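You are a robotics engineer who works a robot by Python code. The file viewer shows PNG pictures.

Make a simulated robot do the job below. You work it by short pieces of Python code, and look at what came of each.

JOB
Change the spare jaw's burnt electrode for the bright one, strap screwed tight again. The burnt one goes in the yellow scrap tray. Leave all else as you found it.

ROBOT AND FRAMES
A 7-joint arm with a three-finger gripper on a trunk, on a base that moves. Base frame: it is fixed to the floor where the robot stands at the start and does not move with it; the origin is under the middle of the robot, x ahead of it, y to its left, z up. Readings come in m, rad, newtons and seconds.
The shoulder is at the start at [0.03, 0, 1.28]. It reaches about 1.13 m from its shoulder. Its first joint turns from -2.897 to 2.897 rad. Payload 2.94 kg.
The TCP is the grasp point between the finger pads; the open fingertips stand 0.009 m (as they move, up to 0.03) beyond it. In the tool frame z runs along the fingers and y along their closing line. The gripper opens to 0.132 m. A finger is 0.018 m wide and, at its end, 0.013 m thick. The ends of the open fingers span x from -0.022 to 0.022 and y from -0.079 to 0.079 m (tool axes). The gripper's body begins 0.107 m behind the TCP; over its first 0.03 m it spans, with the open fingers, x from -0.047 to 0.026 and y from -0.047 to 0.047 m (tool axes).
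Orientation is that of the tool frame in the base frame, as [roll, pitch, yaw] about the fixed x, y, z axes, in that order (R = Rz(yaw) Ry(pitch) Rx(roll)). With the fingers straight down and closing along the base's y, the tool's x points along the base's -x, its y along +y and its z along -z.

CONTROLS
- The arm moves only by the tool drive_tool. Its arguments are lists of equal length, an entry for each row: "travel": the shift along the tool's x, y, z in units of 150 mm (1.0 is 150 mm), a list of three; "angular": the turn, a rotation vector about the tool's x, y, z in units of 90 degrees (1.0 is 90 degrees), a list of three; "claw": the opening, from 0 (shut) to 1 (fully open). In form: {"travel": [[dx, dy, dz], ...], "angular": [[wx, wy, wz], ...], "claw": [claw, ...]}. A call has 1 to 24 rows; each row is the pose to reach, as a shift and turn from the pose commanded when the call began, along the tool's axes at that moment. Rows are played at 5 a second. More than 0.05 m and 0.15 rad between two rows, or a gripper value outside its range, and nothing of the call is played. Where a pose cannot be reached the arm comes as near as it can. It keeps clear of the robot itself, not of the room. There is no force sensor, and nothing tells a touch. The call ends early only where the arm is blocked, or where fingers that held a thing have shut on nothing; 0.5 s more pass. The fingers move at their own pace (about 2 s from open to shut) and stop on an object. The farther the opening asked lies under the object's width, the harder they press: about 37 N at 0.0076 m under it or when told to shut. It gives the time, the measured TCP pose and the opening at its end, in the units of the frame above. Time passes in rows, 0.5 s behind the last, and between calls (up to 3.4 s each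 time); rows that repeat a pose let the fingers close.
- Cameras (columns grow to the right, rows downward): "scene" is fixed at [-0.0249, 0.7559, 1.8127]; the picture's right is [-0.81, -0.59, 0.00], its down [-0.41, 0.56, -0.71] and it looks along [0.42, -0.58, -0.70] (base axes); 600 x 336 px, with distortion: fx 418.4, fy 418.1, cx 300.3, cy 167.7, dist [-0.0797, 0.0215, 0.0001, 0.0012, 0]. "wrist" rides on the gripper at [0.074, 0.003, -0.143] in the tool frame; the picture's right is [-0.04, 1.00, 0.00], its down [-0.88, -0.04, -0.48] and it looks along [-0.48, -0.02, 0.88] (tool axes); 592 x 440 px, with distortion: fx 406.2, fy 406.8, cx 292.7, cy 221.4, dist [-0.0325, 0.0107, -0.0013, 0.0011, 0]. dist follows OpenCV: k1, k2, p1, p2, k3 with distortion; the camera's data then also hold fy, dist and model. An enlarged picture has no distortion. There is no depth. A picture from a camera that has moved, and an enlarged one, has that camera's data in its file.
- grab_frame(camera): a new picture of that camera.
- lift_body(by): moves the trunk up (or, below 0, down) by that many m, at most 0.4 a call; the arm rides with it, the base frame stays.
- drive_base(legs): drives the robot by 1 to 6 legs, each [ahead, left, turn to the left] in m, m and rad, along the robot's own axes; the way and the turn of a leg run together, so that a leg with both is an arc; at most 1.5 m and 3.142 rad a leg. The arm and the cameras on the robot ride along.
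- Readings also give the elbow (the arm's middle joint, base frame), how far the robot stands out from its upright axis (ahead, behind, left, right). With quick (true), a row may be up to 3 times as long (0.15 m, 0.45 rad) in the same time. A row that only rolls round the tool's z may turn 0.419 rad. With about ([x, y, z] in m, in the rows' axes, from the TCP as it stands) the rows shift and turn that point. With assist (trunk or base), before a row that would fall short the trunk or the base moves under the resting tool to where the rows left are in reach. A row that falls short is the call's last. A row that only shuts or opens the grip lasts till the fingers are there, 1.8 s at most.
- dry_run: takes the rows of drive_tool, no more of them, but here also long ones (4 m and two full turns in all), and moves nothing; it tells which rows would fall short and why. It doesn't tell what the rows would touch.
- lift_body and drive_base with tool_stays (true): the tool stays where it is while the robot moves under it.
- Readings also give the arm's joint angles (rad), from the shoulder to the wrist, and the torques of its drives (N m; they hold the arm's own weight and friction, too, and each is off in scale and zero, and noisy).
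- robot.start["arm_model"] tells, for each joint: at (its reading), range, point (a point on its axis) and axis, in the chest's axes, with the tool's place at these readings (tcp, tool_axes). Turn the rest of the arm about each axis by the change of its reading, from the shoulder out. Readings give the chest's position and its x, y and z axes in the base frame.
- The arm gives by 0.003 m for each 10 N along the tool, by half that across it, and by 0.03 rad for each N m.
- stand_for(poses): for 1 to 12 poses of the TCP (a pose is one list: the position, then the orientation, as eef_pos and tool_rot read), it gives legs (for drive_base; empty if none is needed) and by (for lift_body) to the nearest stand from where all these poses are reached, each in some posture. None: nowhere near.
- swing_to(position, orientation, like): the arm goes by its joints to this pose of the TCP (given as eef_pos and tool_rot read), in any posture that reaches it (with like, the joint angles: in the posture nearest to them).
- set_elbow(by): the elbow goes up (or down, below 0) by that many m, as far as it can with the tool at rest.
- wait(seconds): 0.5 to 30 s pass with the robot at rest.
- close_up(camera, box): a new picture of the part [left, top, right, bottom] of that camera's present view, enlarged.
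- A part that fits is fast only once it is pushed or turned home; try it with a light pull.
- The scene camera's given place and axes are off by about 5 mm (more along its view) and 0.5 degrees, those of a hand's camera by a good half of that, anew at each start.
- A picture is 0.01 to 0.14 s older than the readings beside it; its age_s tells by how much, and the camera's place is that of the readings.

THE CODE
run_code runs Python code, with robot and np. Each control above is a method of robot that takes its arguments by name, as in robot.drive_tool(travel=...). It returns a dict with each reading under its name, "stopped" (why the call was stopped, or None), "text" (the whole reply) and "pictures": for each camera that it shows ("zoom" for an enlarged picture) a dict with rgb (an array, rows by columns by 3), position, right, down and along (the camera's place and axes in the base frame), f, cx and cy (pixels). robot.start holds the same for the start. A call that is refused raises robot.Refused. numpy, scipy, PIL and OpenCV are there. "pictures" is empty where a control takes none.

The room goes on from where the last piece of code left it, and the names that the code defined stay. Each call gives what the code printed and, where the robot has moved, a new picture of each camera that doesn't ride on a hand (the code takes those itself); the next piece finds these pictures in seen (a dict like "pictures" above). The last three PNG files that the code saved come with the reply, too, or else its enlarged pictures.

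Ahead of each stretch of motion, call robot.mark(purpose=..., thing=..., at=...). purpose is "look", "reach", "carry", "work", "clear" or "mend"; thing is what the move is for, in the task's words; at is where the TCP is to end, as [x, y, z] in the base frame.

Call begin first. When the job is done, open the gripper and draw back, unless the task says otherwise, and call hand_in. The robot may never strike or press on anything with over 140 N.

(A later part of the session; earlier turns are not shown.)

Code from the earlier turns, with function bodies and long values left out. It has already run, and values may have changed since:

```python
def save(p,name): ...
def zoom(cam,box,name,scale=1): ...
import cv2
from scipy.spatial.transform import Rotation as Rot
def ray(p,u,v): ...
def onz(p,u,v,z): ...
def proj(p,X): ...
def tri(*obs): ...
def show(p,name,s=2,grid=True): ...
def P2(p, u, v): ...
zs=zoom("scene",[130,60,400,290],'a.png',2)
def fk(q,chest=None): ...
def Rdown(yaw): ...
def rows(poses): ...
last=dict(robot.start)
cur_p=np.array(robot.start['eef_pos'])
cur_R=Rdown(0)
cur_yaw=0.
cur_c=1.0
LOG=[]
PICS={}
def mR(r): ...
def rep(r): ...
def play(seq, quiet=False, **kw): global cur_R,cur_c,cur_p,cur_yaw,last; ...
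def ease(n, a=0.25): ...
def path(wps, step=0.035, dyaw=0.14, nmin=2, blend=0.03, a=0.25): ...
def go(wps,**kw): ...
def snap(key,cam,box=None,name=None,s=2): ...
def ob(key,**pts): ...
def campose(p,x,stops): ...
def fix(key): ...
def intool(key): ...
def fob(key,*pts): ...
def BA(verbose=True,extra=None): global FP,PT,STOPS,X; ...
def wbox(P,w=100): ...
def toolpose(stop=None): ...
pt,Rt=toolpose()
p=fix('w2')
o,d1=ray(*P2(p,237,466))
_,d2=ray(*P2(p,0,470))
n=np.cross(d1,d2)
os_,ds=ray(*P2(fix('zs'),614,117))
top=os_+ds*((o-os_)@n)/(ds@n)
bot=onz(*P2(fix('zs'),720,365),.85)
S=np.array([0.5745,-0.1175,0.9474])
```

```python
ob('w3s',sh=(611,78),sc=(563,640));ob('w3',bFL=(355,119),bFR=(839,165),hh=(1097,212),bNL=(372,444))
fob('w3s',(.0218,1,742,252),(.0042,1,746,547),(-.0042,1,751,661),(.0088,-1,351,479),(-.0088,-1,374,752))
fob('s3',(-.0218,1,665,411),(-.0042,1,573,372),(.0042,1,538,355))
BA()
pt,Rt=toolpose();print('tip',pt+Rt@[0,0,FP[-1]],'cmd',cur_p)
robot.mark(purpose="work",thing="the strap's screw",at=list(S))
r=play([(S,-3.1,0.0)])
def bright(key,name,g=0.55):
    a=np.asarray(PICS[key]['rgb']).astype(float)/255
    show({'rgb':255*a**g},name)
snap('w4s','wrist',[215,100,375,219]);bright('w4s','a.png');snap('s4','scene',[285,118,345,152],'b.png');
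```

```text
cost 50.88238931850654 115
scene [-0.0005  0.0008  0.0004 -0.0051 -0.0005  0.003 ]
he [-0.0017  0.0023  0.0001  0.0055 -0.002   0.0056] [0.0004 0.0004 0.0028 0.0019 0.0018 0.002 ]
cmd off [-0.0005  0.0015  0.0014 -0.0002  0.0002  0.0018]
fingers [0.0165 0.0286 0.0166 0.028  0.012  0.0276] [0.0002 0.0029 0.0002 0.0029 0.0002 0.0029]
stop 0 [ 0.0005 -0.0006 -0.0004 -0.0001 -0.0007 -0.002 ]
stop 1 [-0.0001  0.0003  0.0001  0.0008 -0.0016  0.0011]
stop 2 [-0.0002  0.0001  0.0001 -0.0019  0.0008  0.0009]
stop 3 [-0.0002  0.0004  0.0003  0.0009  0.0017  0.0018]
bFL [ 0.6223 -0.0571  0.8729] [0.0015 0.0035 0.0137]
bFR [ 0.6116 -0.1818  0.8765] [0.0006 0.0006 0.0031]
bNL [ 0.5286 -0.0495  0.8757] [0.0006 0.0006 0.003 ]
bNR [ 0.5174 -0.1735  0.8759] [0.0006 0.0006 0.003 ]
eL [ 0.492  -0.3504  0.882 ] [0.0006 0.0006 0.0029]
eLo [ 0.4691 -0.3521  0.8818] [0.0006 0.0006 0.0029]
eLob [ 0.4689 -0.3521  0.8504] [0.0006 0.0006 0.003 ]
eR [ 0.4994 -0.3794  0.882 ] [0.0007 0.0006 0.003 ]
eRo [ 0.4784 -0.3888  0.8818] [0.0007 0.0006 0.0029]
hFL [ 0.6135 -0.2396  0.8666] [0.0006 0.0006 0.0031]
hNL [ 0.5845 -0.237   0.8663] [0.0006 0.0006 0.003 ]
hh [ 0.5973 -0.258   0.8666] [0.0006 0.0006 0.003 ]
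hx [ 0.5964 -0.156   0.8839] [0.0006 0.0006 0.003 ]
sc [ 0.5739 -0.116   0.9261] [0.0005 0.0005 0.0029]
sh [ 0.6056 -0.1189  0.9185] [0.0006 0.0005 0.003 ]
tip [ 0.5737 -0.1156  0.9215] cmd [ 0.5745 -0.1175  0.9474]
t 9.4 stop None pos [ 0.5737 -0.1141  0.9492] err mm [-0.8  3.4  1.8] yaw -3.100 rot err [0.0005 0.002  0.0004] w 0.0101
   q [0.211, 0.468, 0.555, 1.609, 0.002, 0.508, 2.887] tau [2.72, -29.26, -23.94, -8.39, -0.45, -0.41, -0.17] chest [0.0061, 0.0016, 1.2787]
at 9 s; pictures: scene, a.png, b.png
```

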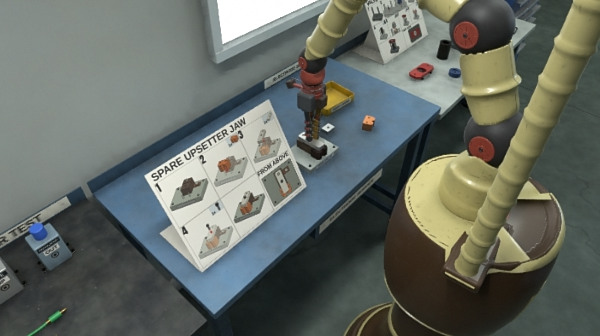

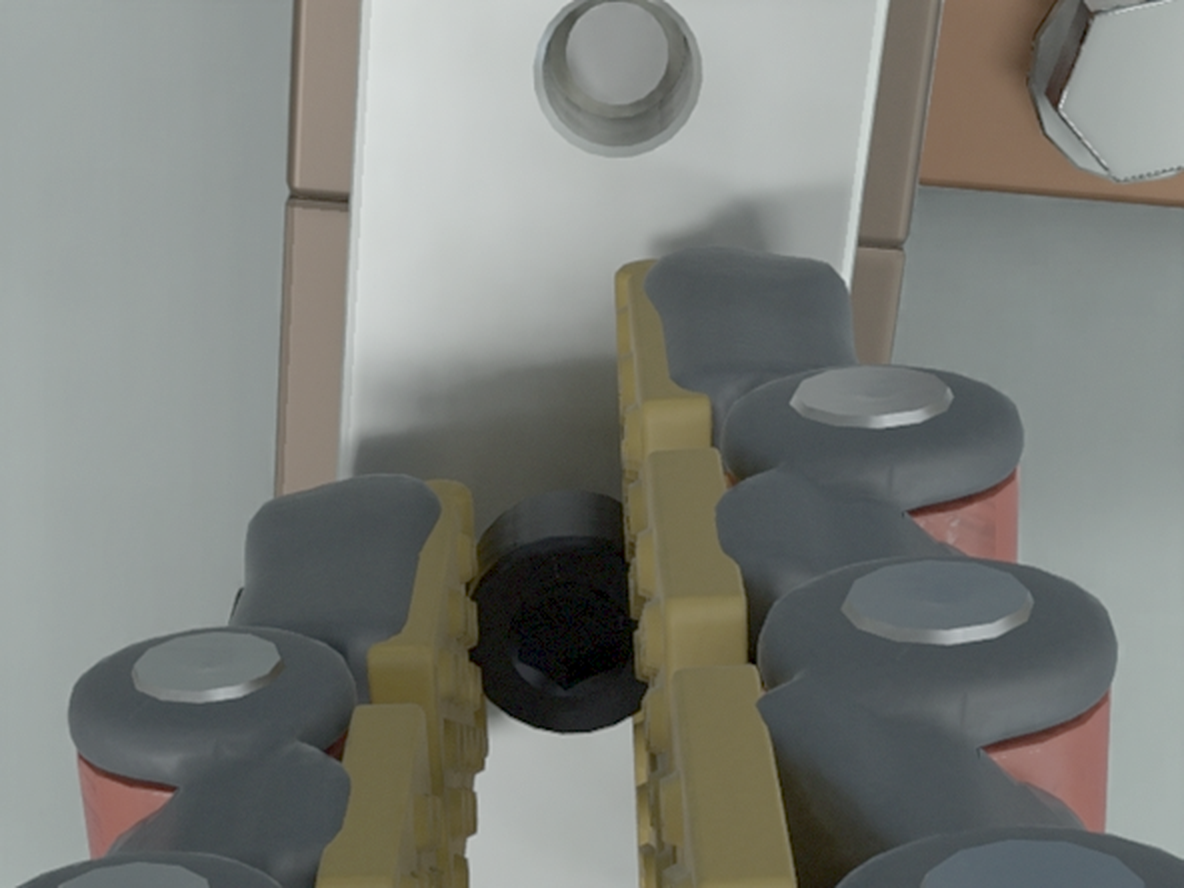

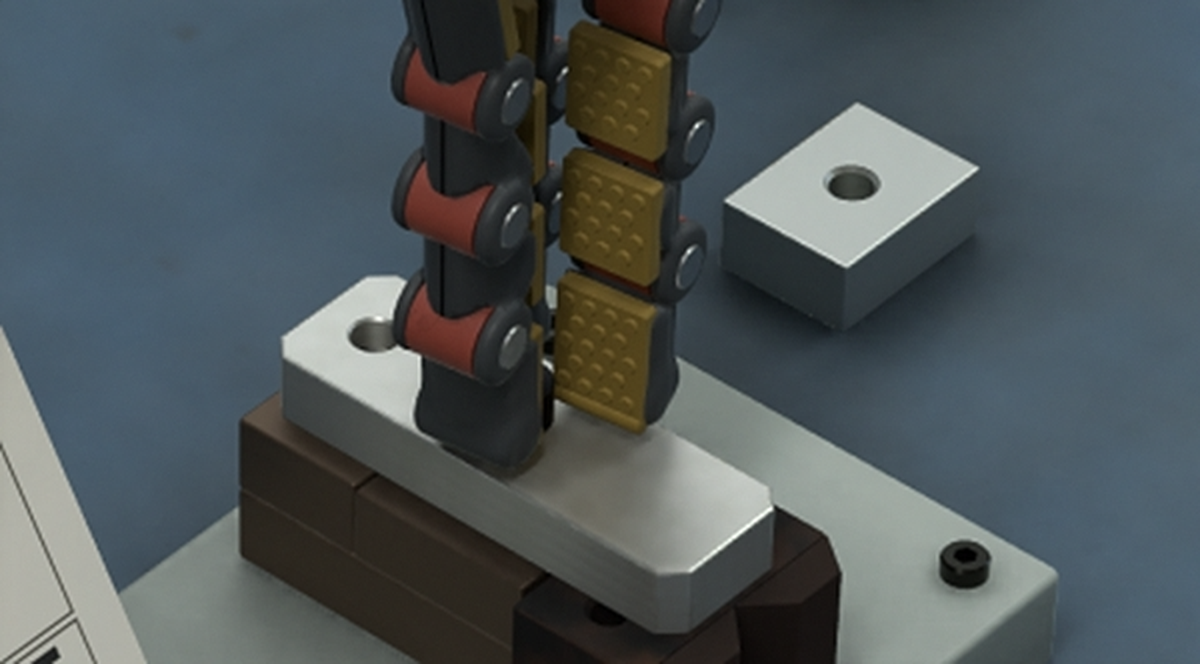

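```python
A=np.array([0.5747,-0.1180]);OFF=np.array([0,0.001,0])
def at_screw(z,yaw,A_=None): return np.r_[A if A_ is None else A_,z]-Rdown(yaw)@OFF
def turn(y0,y1,z0,z1,c,dy=0.40):
    n=max(2,int(np.ceil(abs(y1-y0)/dy)))
    while np.max(np.diff(np.r_[0,ease(n,.12)]))*abs(y1-y0)>dy: n+=1
    return [(at_screw(z0+(z1-z0)*s,y0+(y1-y0)*s),y0+(y1-y0)*s,c) for s in ease(n,.12)]
# rotation vectors must not wrap for turns beyond half a turn
def rows_y(seq):
    return dict(travel=[[float(x) for x in cur_R.T@(np.array(p)-cur_p)/.15] for p,y,c in seq],angular=[[0.,0.,float(-(y-cur_yaw)/(np.pi/2))] for p,y,c in seq],claw=[float(np.clip(c,0,1)) for p,y,c in seq])
def play(seq,quiet=False,**kw):
    global cur_p,cur_R,cur_yaw,cur_c,last
    r=robot.drive_tool(**rows_y(seq),**kw)
    p,y,c=seq[-1]; cur_p=np.array(p,float);cur_R=Rdown(y);cur_yaw=y;cur_c=c;last=r
    LOG.append((cur_p.copy(),y,c,{k:v for k,v in r.items() if k!='pictures'}))
    if not quiet: rep(r)
    if r['stopped']: print(r['text'])
    return r
seq=turn(-3.1,2.7,0.9474,0.9484,0.0);print(len(seq))
print(robot.dry_run(**rows_y(seq))['text'])
robot.mark(purpose="work",thing="the strap's screw",at=list(seq[-1][0]))
try:
    r=play(seq)
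    snap('w5s','wrist',[215,100,375,219]);bright('w5s','a.png');snap('s5','scene',[285,118,345,152],'b.png');snap('w5','wrist',name='c.png')
except robot.Refused as e: print(e)
```

```text
16
every row is in reach
t 13.0 stop None pos [ 0.5748 -0.1147  0.949 ] err mm [-0.3  2.4  0.6] yaw 2.701 rot err [-0.0037  0.0029  0.0006] w 0.0091
   q [0.209, 0.454, 0.578, 1.595, -0.003, 0.511, -2.906] tau [1.62, -29.64, -24.13, -9.06, -0.4, -0.42, -0.01] chest [0.0059, 0.0015, 1.2787]
at 13 s; pictures: scene, a.png, b.png, c.png
```

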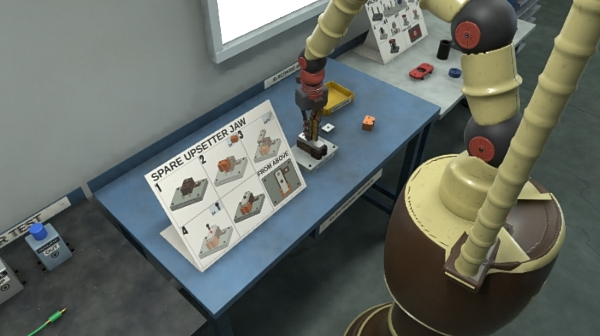

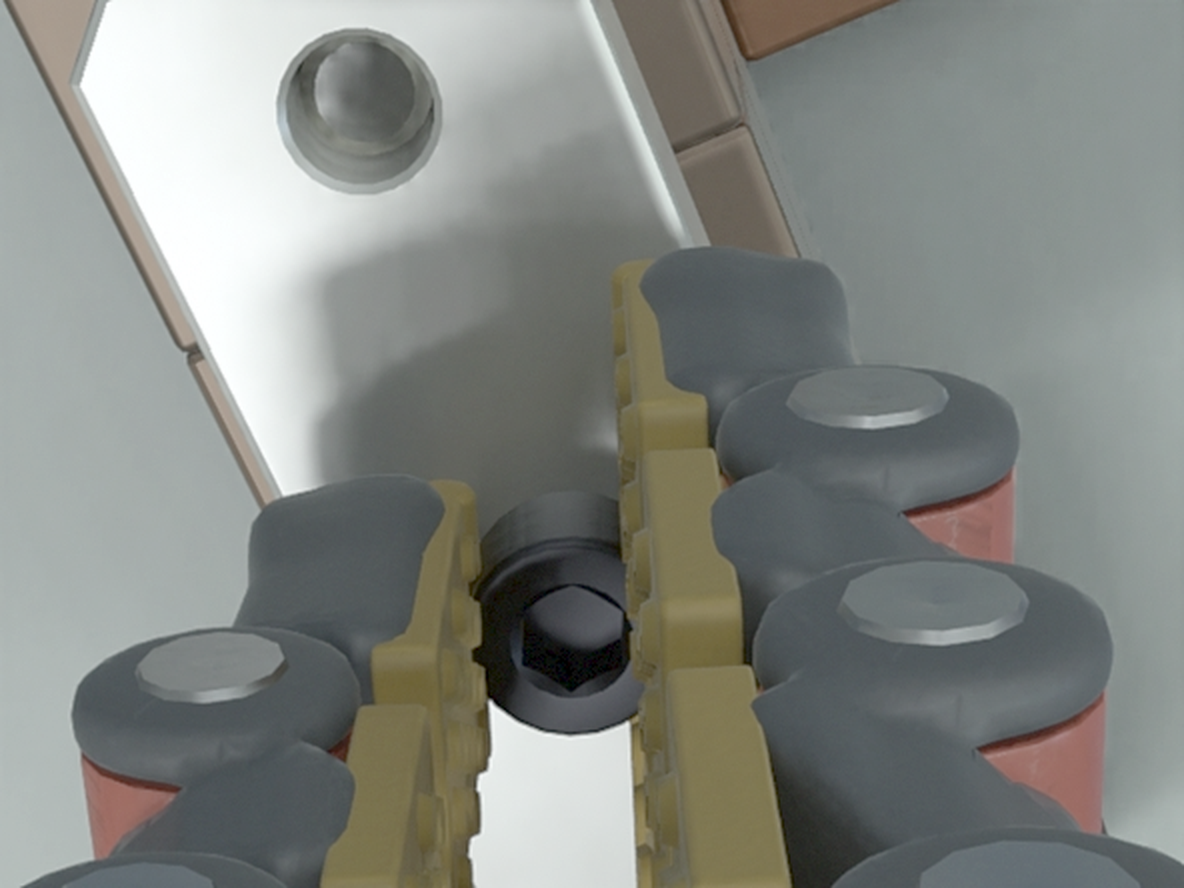

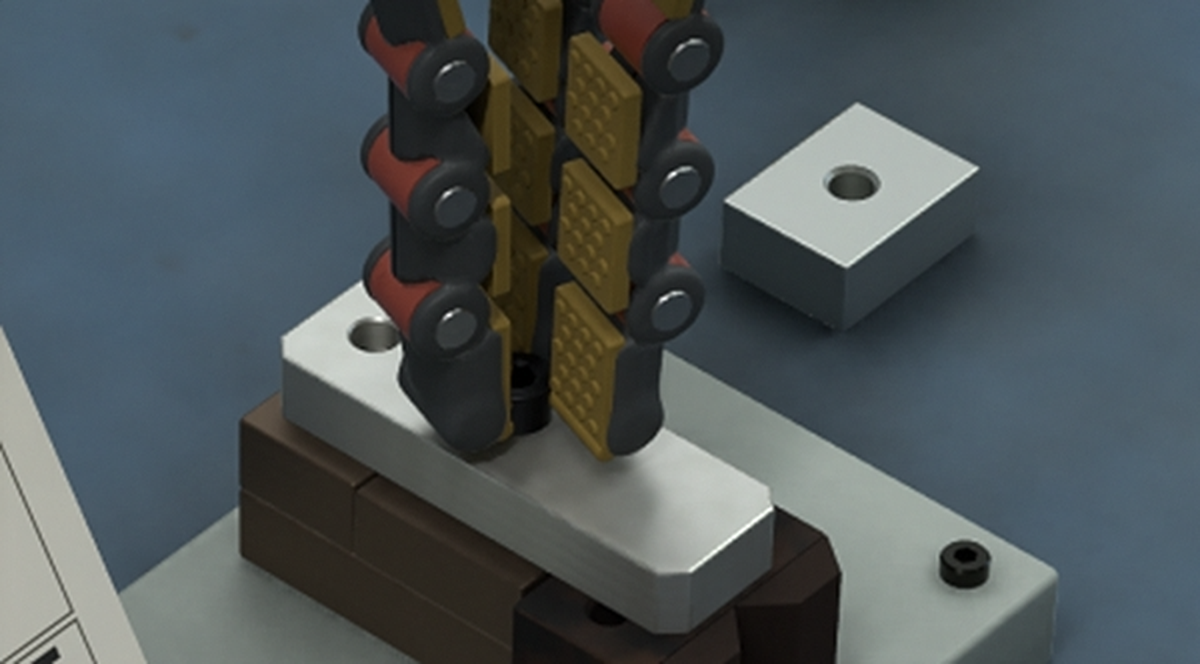

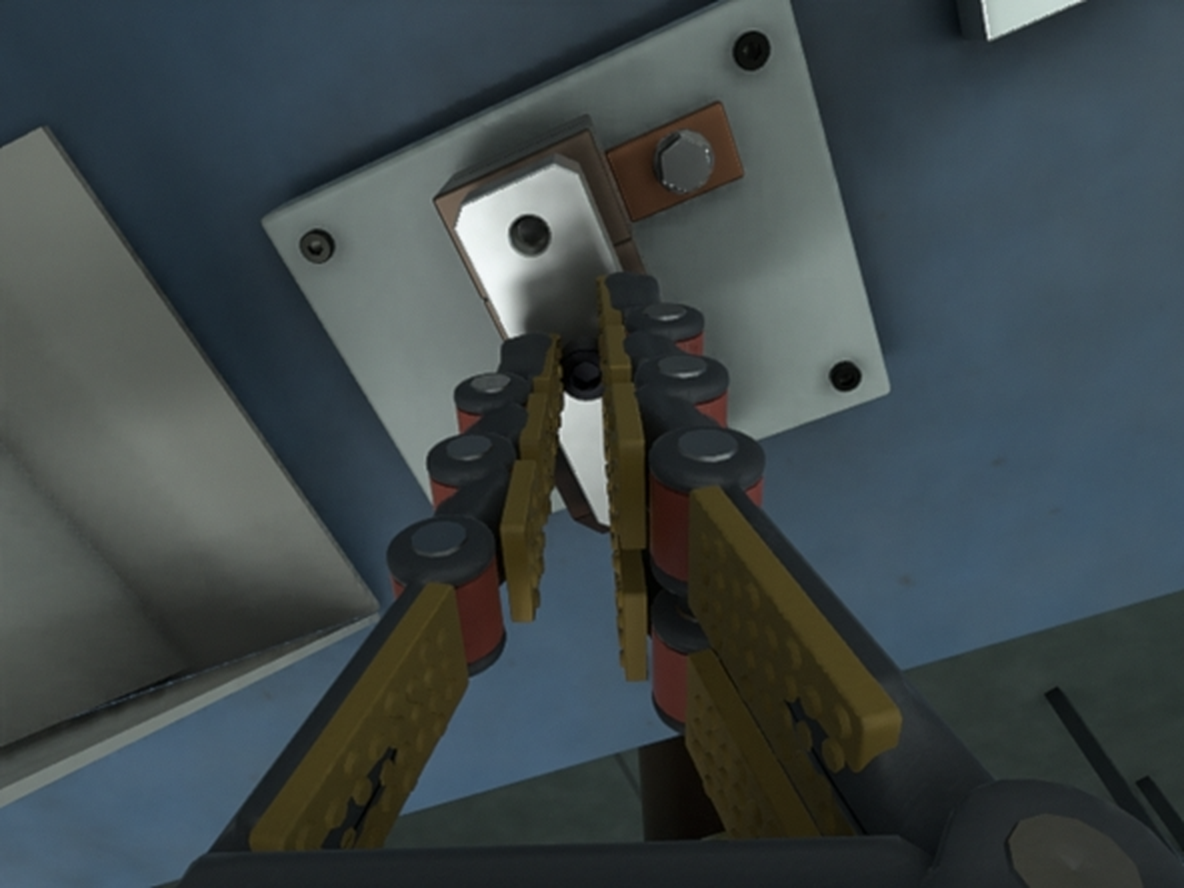

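```python
ob('w5s',sh=(359.5,111));ob('w5',bFL=(316,246),bFR=(753,50),bNR=(847,377))
OFF=np.array([0,0.0012,0])
robot.mark(purpose="work",thing="the strap's screw",at=list(at_screw(.9472,-3.1)))
seq=[(cur_p,cur_yaw,0.16)]+turn(2.7,-3.1,cur_p[2],0.9472,0.16)
r=play(seq)
snap('w6s','wrist',[215,100,375,219]);bright('w6s','a.png');snap('s6','scene',[285,118,345,152],'b.png');snap('w6','wrist',name='c.png');
```

```text
t 17.6 stop None pos [ 0.576  -0.1144  0.9479] err mm [1.3 2.4 0.7] yaw -3.105 rot err [-0.0005  0.003  -0.0046] w 0.0214
   q [0.209, 0.445, 0.6, 1.576, 0.0, 0.52, 2.896] tau [0.95, -28.16, -23.09, -7.66, -0.23, 0.05, -0.07] chest [0.0061, 0.0011, 1.2787]
at 18 s; pictures: scene, a.png, b.png, c.png
```

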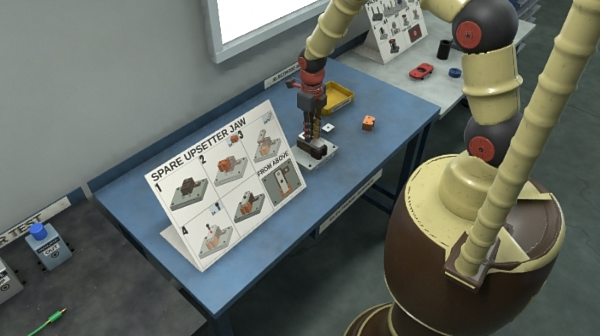

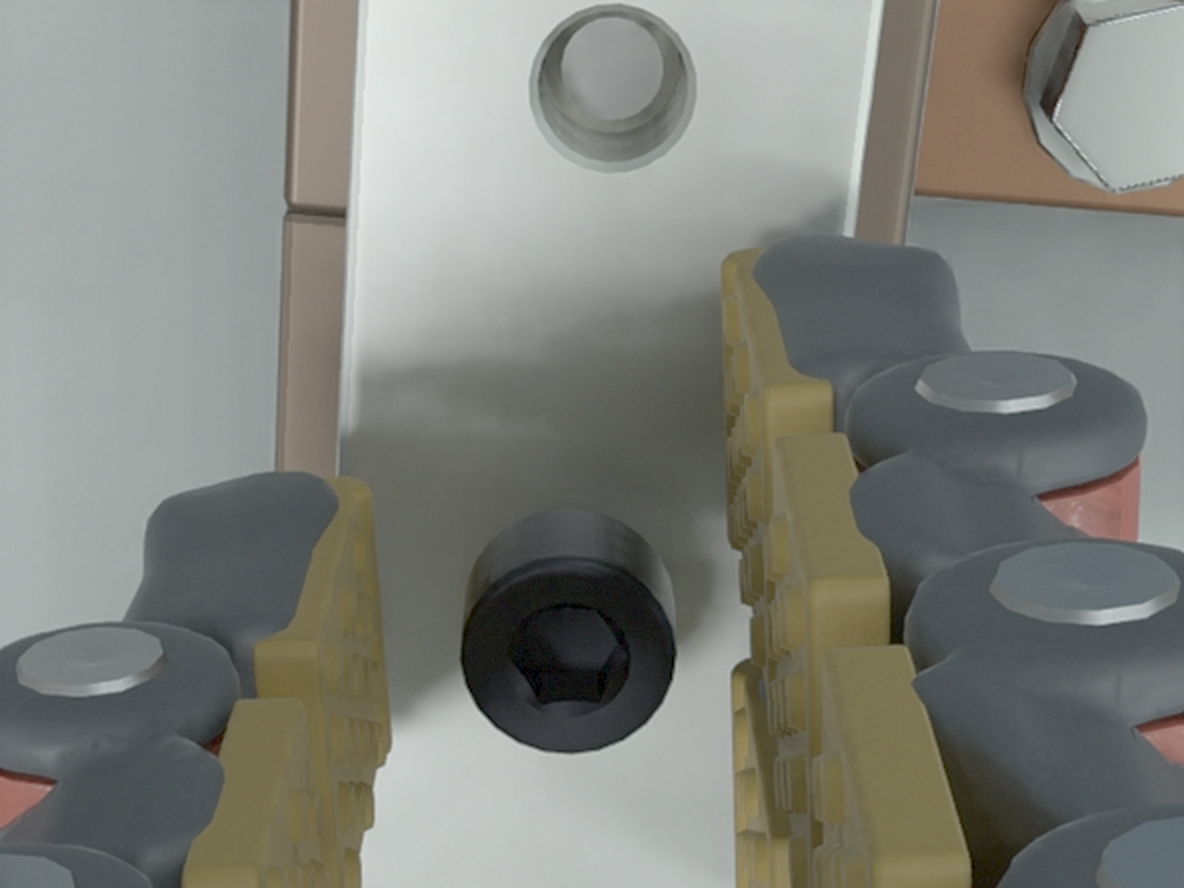

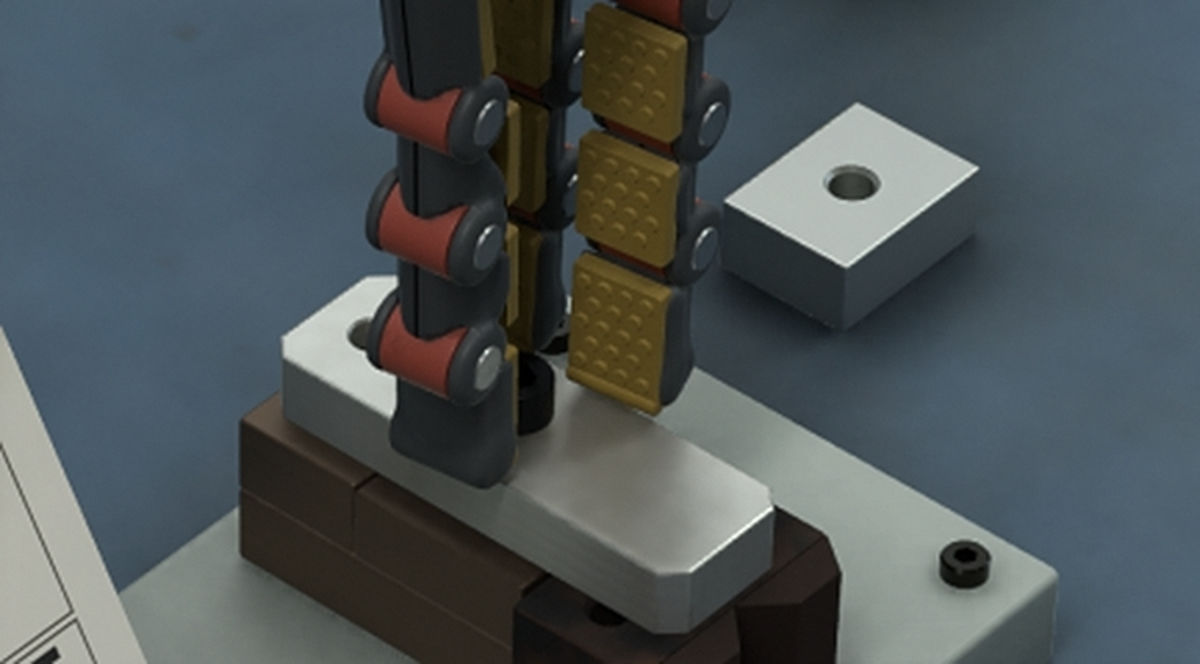

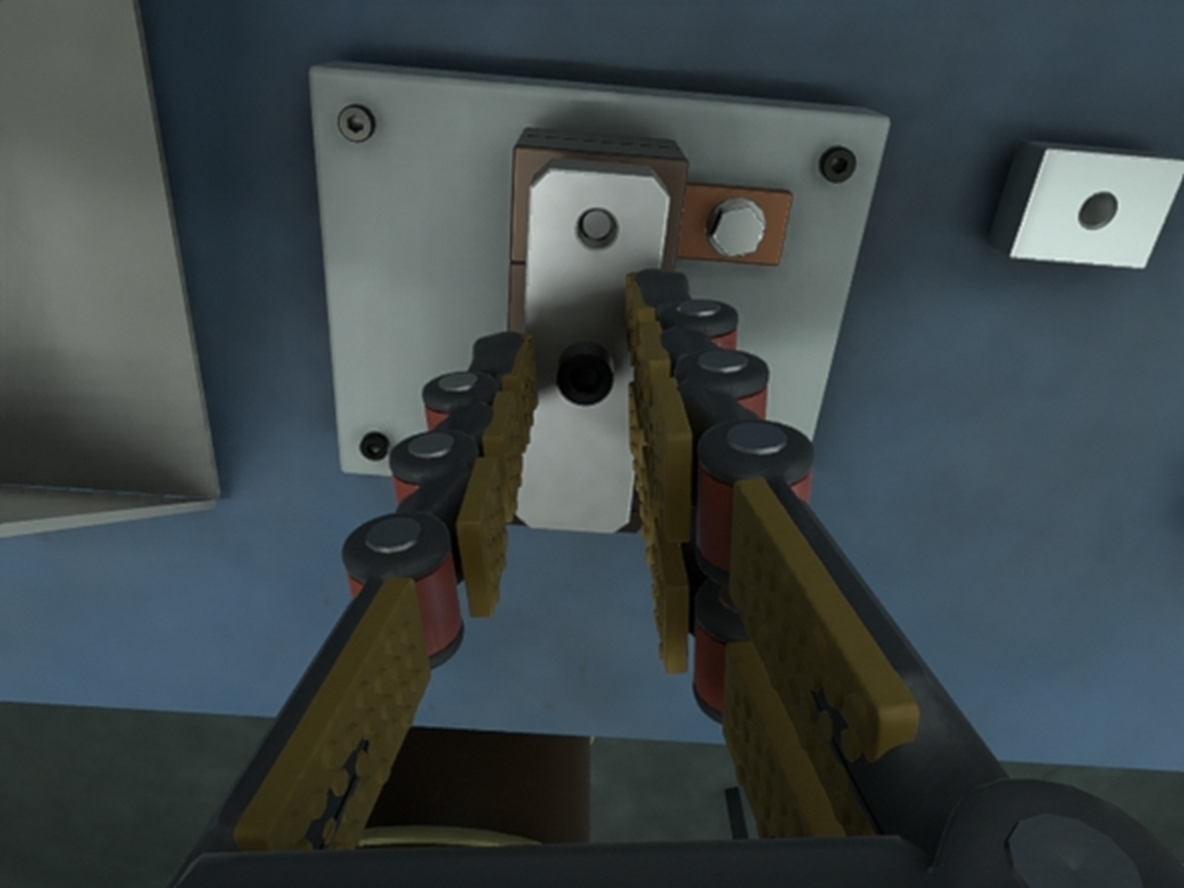

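```python
A=np.array([0.5744,-0.1180])
def gray(k): return cv2.cvtColor(np.asarray(PICS[k]['rgb']).astype('uint8'),cv2.COLOR_RGB2GRAY).astype('float32')
def shift(k0,k1,box):
    l,t,r_,b=[int(x/2) for x in box];m=cv2.matchTemplate(gray(k1),gray(k0)[t:b,l:r_],cv2.TM_CCOEFF_NORMED)
    y,x=np.unravel_index(m.argmax(),m.shape)
    sub=lambda a,b,c:0.5*(a-c)/(a-2*b+c)
    dx=sub(*m[y,x-1:x+2]) if 0<x<m.shape[1]-1 else 0;dy=sub(*m[y-1:y+2,x]) if 0<y<m.shape[0]-1 else 0
    return np.array([x+dx-l,y+dy-t]),float(m.max())
pz=(proj(fix('s5'),PT['sc']+[0,0,.001])-proj(fix('s5'),PT['sc']));print(pz)
print('screw rise',shift('s3','s6',(520,365,560,445))[0]/pz[1])
def unscrew(z0,z1,key):
    seq=[(cur_p,cur_yaw,0.0)]+turn(-3.1,2.7,z0,z1,0.0)
    robot.mark(purpose="work",thing="the strap's screw",at=list(seq[-1][0]))
    r=play(seq)
    snap('w'+key+'s','wrist',[215,100,375,219]);bright('w'+key+'s','a.png');snap('s'+key,'scene',[285,118,345,152],'b.png');snap('w'+key,'wrist')
    d,q=shift('s5','s'+key,(550,150,710,350));print('hand rise mm',d/pz[1],q,'commanded',1000*(z1-.9484))
unscrew(0.9472,0.9500,'7')
```

```text
[ 0.0591 -2.2679]
screw rise [-0.0306  0.9147]
t 22.0 stop None pos [ 0.5762 -0.115   0.9503] err mm [1.3 1.9 0.3] yaw 2.699 rot err [ 0.0012  0.0016 -0.0014] w 0.0107
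   q [0.209, 0.429, 0.62, 1.567, 0.002, 0.524, -2.913] tau [1.68, -30.03, -23.6, -7.71, -0.21, 0.62, 0.0] chest [0.0067, -0.0001, 1.2783]
hand rise mm [-0.4234  1.3178] 0.9865444898605347 commanded 1.5999999999999348
at 22 s; pictures: scene, a.png, b.png
```

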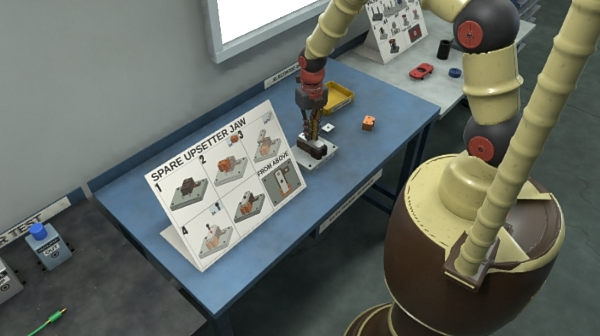

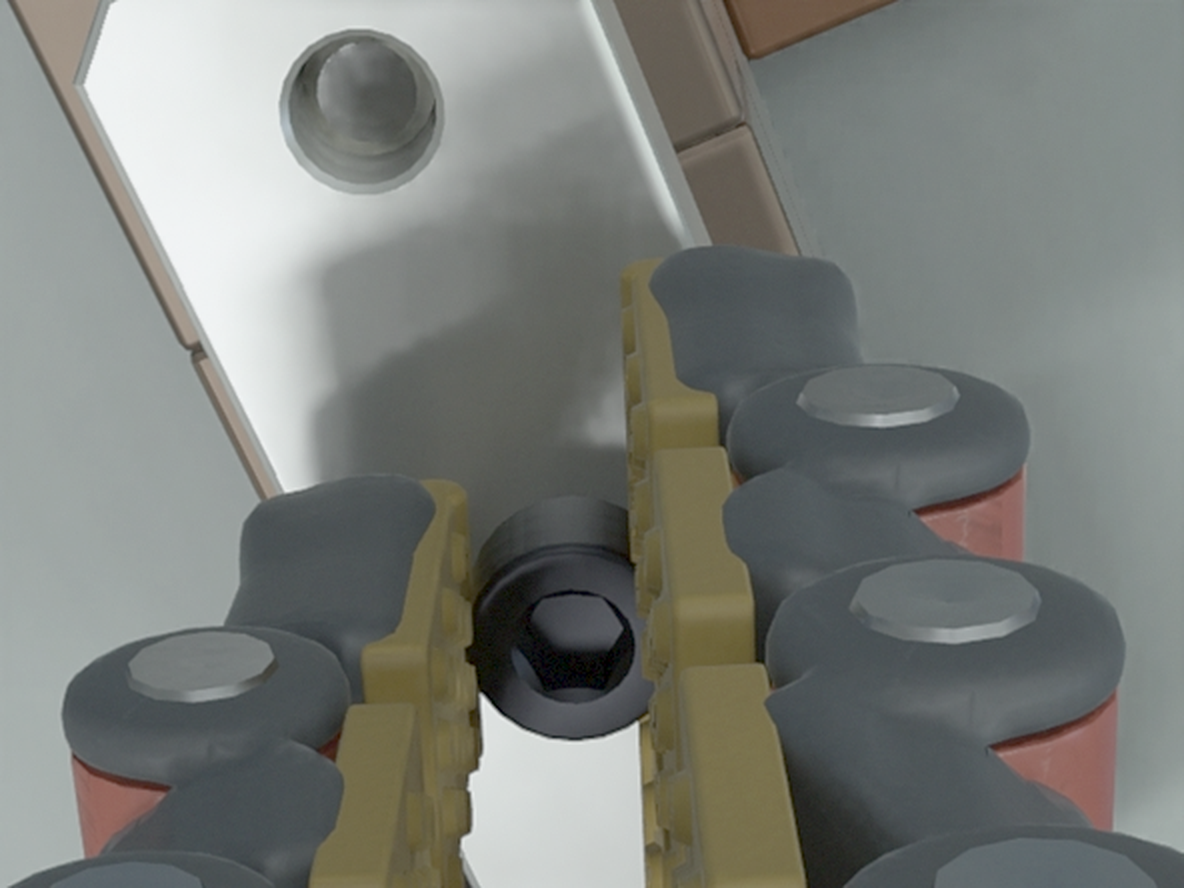

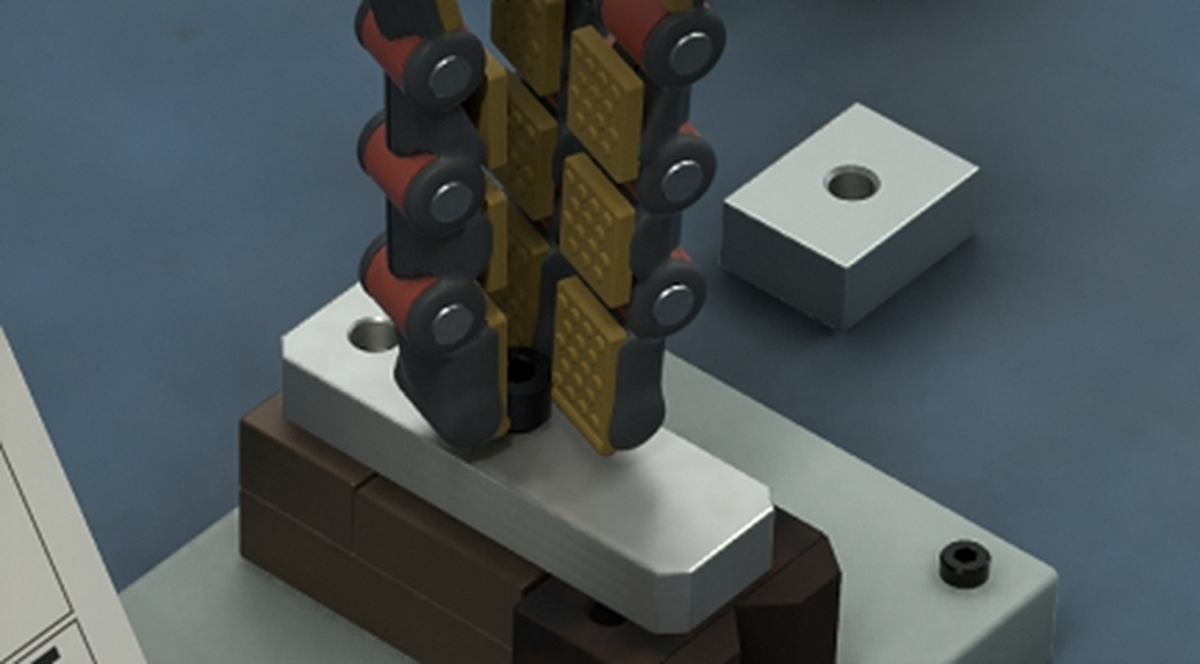

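```python
def back(z,y0=2.7,y1=-3.1):
    robot.mark(purpose="work",thing="the strap's screw",at=list(at_screw(z,y1)))
    return play([(cur_p,cur_yaw,0.16)]+turn(y0,y1,cur_p[2],z,0.16))
print('screw rise',shift('s5','s7',(510,345,550,440))[0]/pz[1])
back(0.9478)
unscrew(0.9478,0.9508,'8')
print('screw rise',shift('s5','s8',(510,345,550,440))[0]/pz[1])
```

```text
screw rise [0.7368 0.373 ]
t 26.3 stop None pos [ 0.5747 -0.1146  0.9504] err mm [0.3 2.2 2.6] yaw -3.104 rot err [ 0.0024  0.0041 -0.0036] w 0.0216
   q [0.209, 0.428, 0.63, 1.555, 0.003, 0.529, 2.892] tau [1.56, -27.97, -23.37, -7.79, -0.06, 0.03, -0.07] chest [0.0062, 0.0003, 1.2779]
t 31.0 stop None pos [ 0.5742 -0.1148  0.9506] err mm [-0.7  2.1 -0.2] yaw 2.699 rot err [ 0.0022  0.0034 -0.0014] w 0.0089
   q [0.211, 0.415, 0.644, 1.55, 0.005, 0.531, -2.913] tau [1.47, -31.65, -25.33, -8.34, -0.02, 0.57, -0.02] chest [0.0077, 0.0012, 1.2782]
hand rise mm [-0.034   0.9654] 0.9789270758628845 commanded 2.3999999999999577
screw rise [0.0581 0.9558]
at 31 s; pictures: scene, a.png, b.png
```

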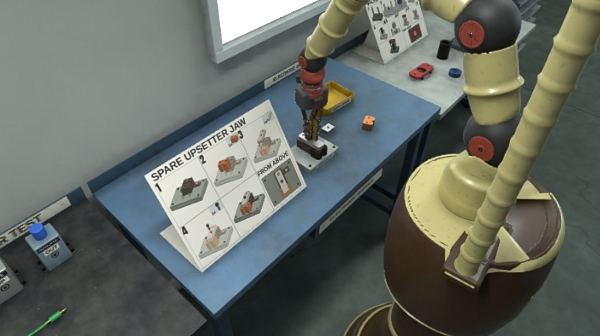

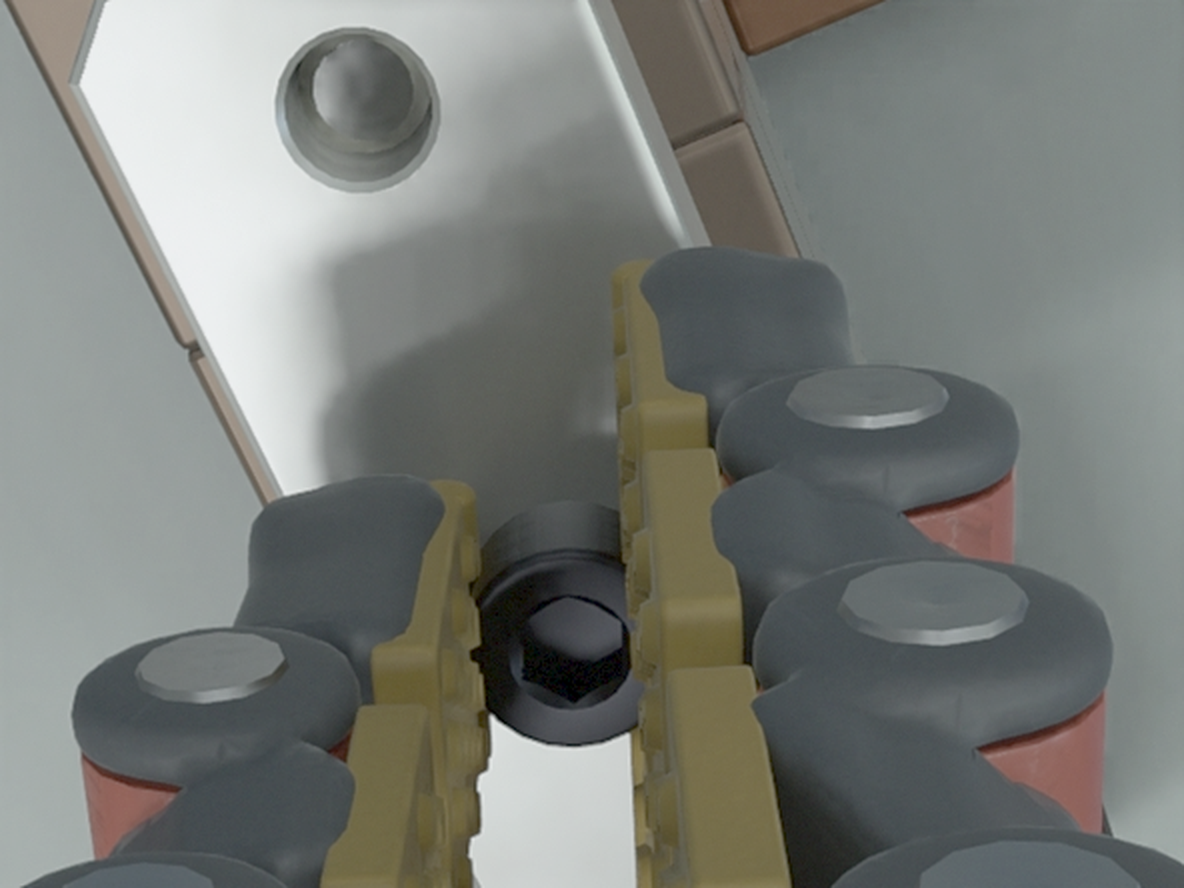

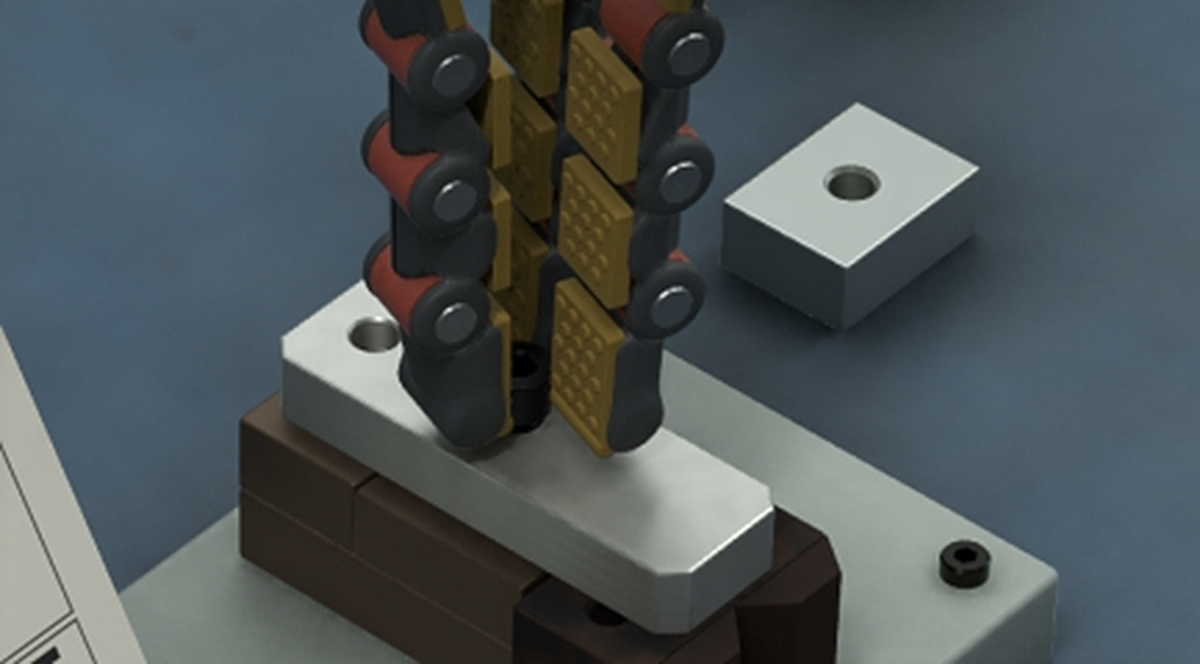

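```python
def handrise(key):
    a=shift('s5','s'+key,(640,150,710,350))[0][1];b=shift('s5','s'+key,(420,170,485,360))[0][1]
    return (a+b)/2/pz[1]
print(handrise('7'),handrise('8'))
back(0.9490)
unscrew(0.9490,0.9522,'9');print(handrise('9'))
```

```text
1.1511213339408937 1.0860287264589708
t 35.5 stop None pos [ 0.5744 -0.1153  0.9507] err mm [0.  1.5 1.7] yaw -3.102 rot err [-0.0007  0.003  -0.0016] w 0.0214
   q [0.209, 0.414, 0.649, 1.548, -0.003, 0.529, 2.894] tau [0.75, -28.28, -22.84, -7.67, -0.25, -0.07, -0.07] chest [0.0065, 0.0006, 1.2781]
t 39.9 stop None pos [ 0.5748 -0.115   0.9527] err mm [-0.1  1.9  0.5] yaw 2.703 rot err [-0.0011  0.0038  0.0026] w 0.0107
   q [0.209, 0.408, 0.651, 1.546, 0.0, 0.534, -2.911] tau [1.32, -30.51, -24.68, -7.78, -0.2, 0.2, -0.01] chest [0.0079, 0.0003, 1.2789]
hand rise mm [-0.6438  3.0998] 0.9670557379722595 commanded 3.8000000000000256
2.828298502941564
at 40 s; pictures: scene, a.png, b.png
```

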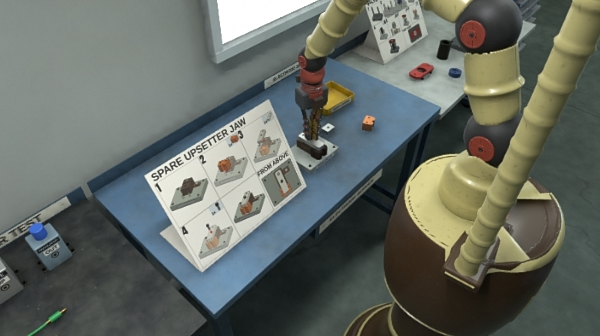

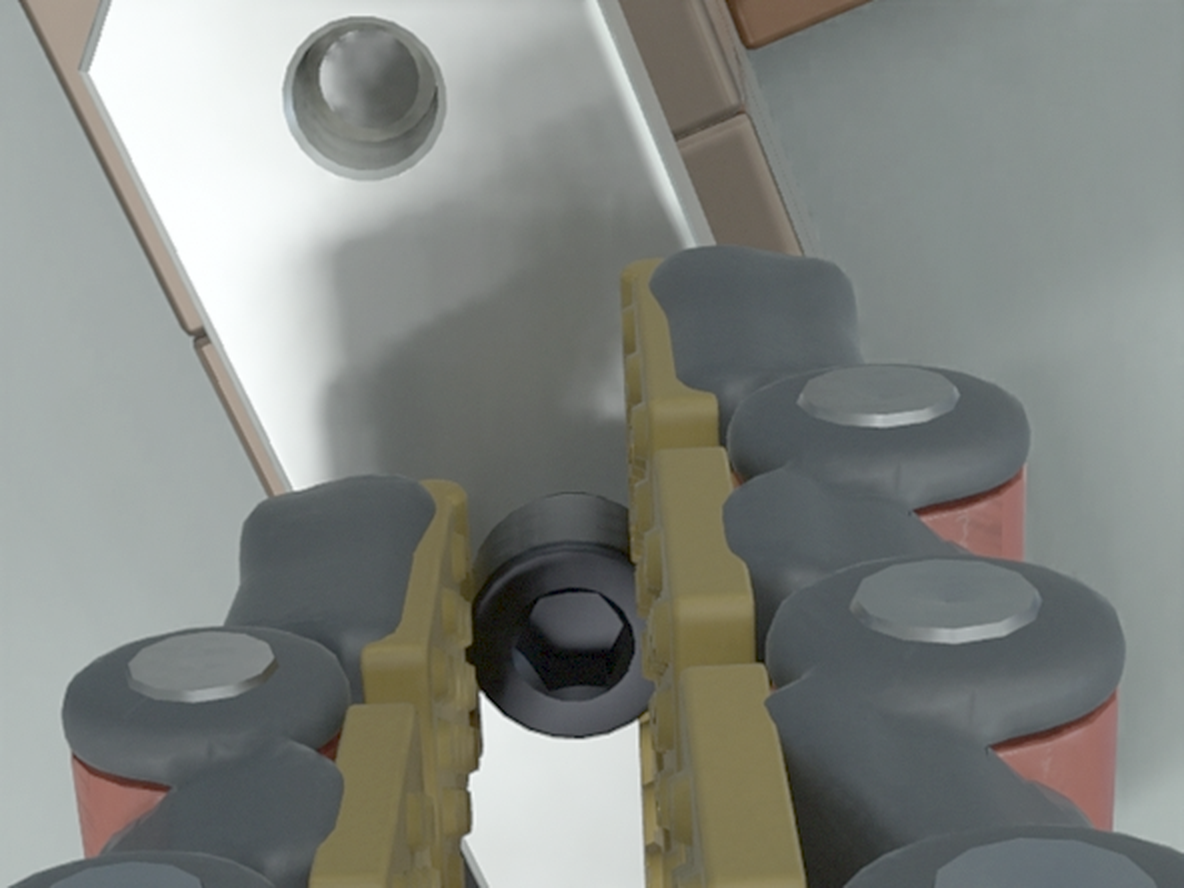

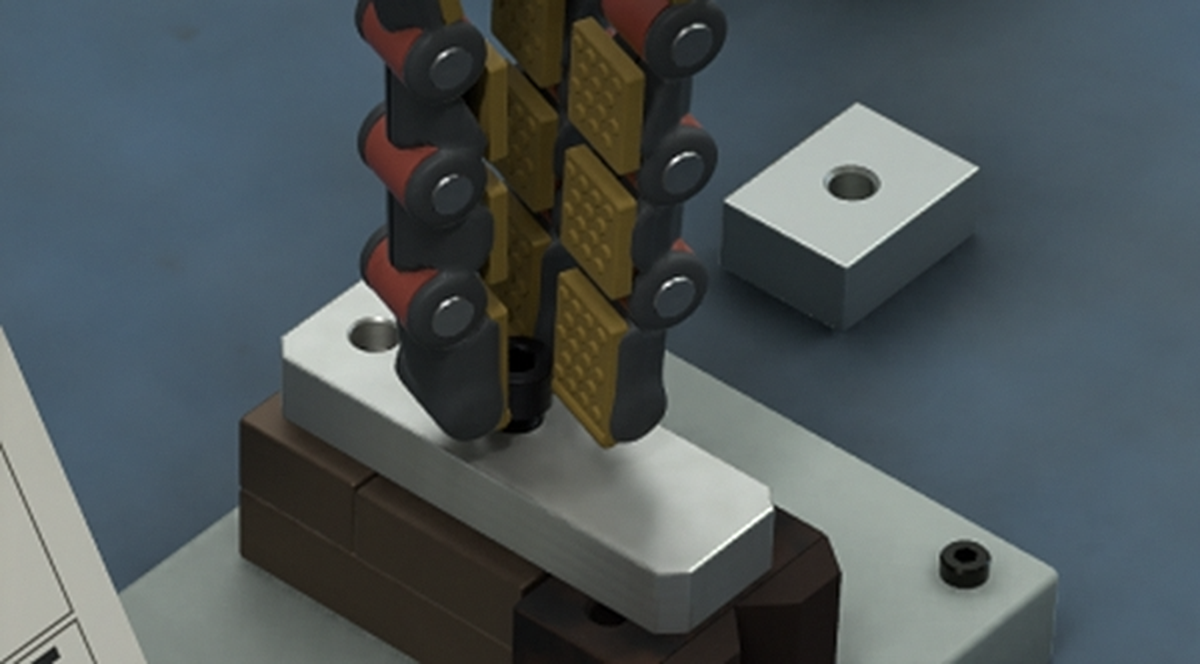

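```python
back(0.9502)
unscrew(0.9502,0.9532,'10');print(handrise('10'))
```

```text
t 44.4 stop None pos [ 0.5752 -0.1149  0.9512] err mm [0.8 1.9 1. ] yaw -3.103 rot err [ 0.0014  0.0051 -0.0026] w 0.0205
   q [0.209, 0.408, 0.656, 1.541, 0.0, 0.538, 2.894] tau [0.36, -28.55, -22.83, -8.14, -0.21, -0.17, -0.05] chest [0.0064, 0.0007, 1.2778]
t 48.8 stop None pos [ 0.5752 -0.1143  0.955 ] err mm [0.3 2.6 1.8] yaw 2.704 rot err [-0.0042  0.002   0.0036] w 0.009
   q [0.208, 0.401, 0.658, 1.541, -0.007, 0.538, -2.902] tau [1.33, -30.32, -24.67, -7.99, 0.0, 0.19, -0.08] chest [0.0065, -0.0002, 1.2792]
hand rise mm [0.0423 4.6032] 0.9613232612609863 commanded 4.8000000000000265
4.6756746262205855
at 49 s; pictures: scene, a.png, b.png
```

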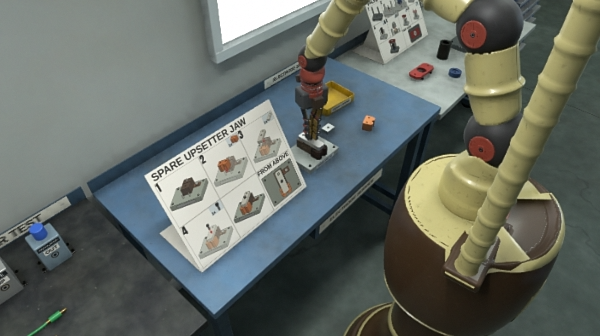

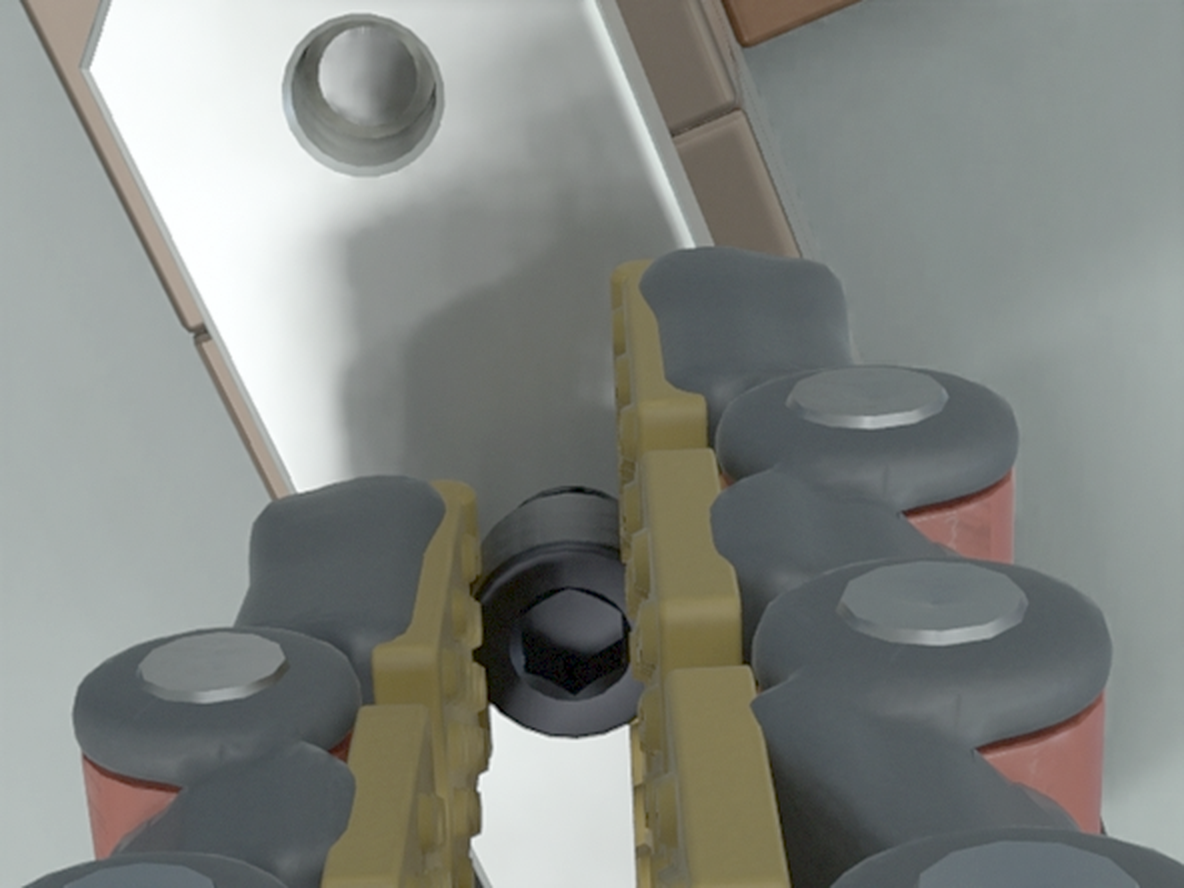

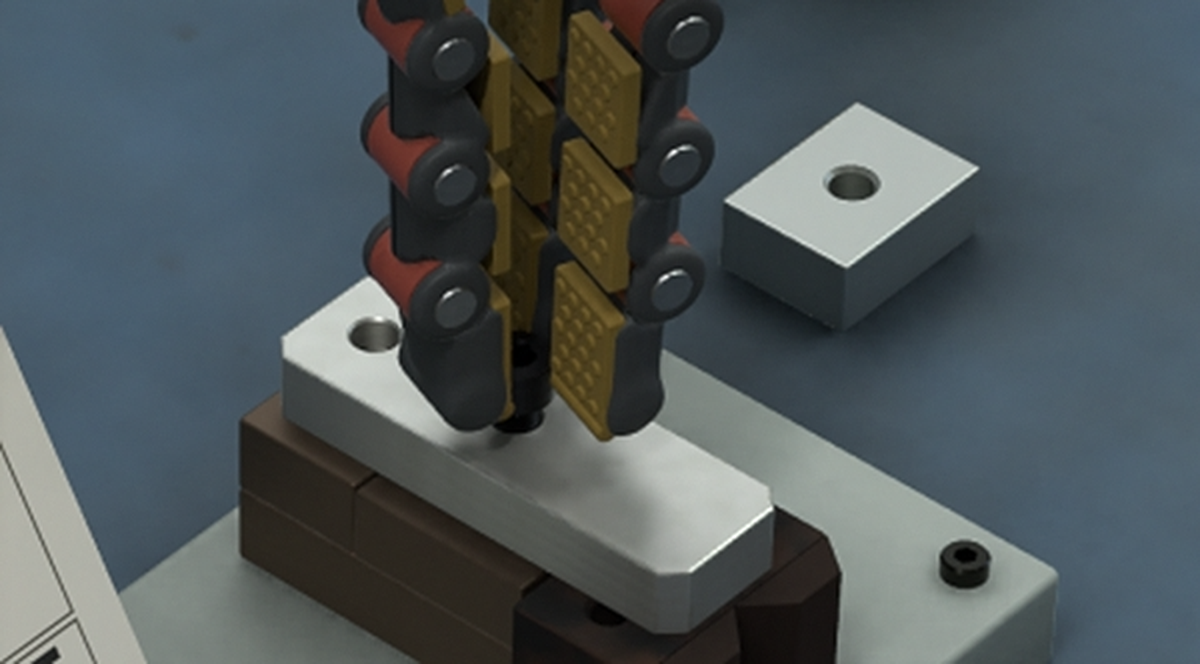

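```python
robot.mark(purpose="work",thing="the strap's screw",at=list(cur_p+[0,0,.0025]))
play([(cur_p+[0,0,.0012],cur_yaw,0),(cur_p+[0,0,.0025],cur_yaw,0)])
snap('w11s','wrist',[215,100,375,219]);bright('w11s','a.png');snap('s11','scene',[285,118,345,152]);bright('s11','b.png',.7);snap('w11','wrist')
print(handrise('11'))
```

```text
t 49.5 stop None pos [ 0.5752 -0.1143  0.955 ] err mm [ 0.3  2.6 -0.7] yaw 2.697 rot err [-0.0033  0.0038 -0.0034] w 0.009
   q [0.208, 0.398, 0.66, 1.543, -0.005, 0.536, -2.901] tau [1.51, -33.11, -26.86, -9.6, 0.01, 0.51, -0.07] chest [0.0069, 0.0001, 1.2791]
4.7325551144970355
at 50 s; pictures: scene, a.png, b.png
```

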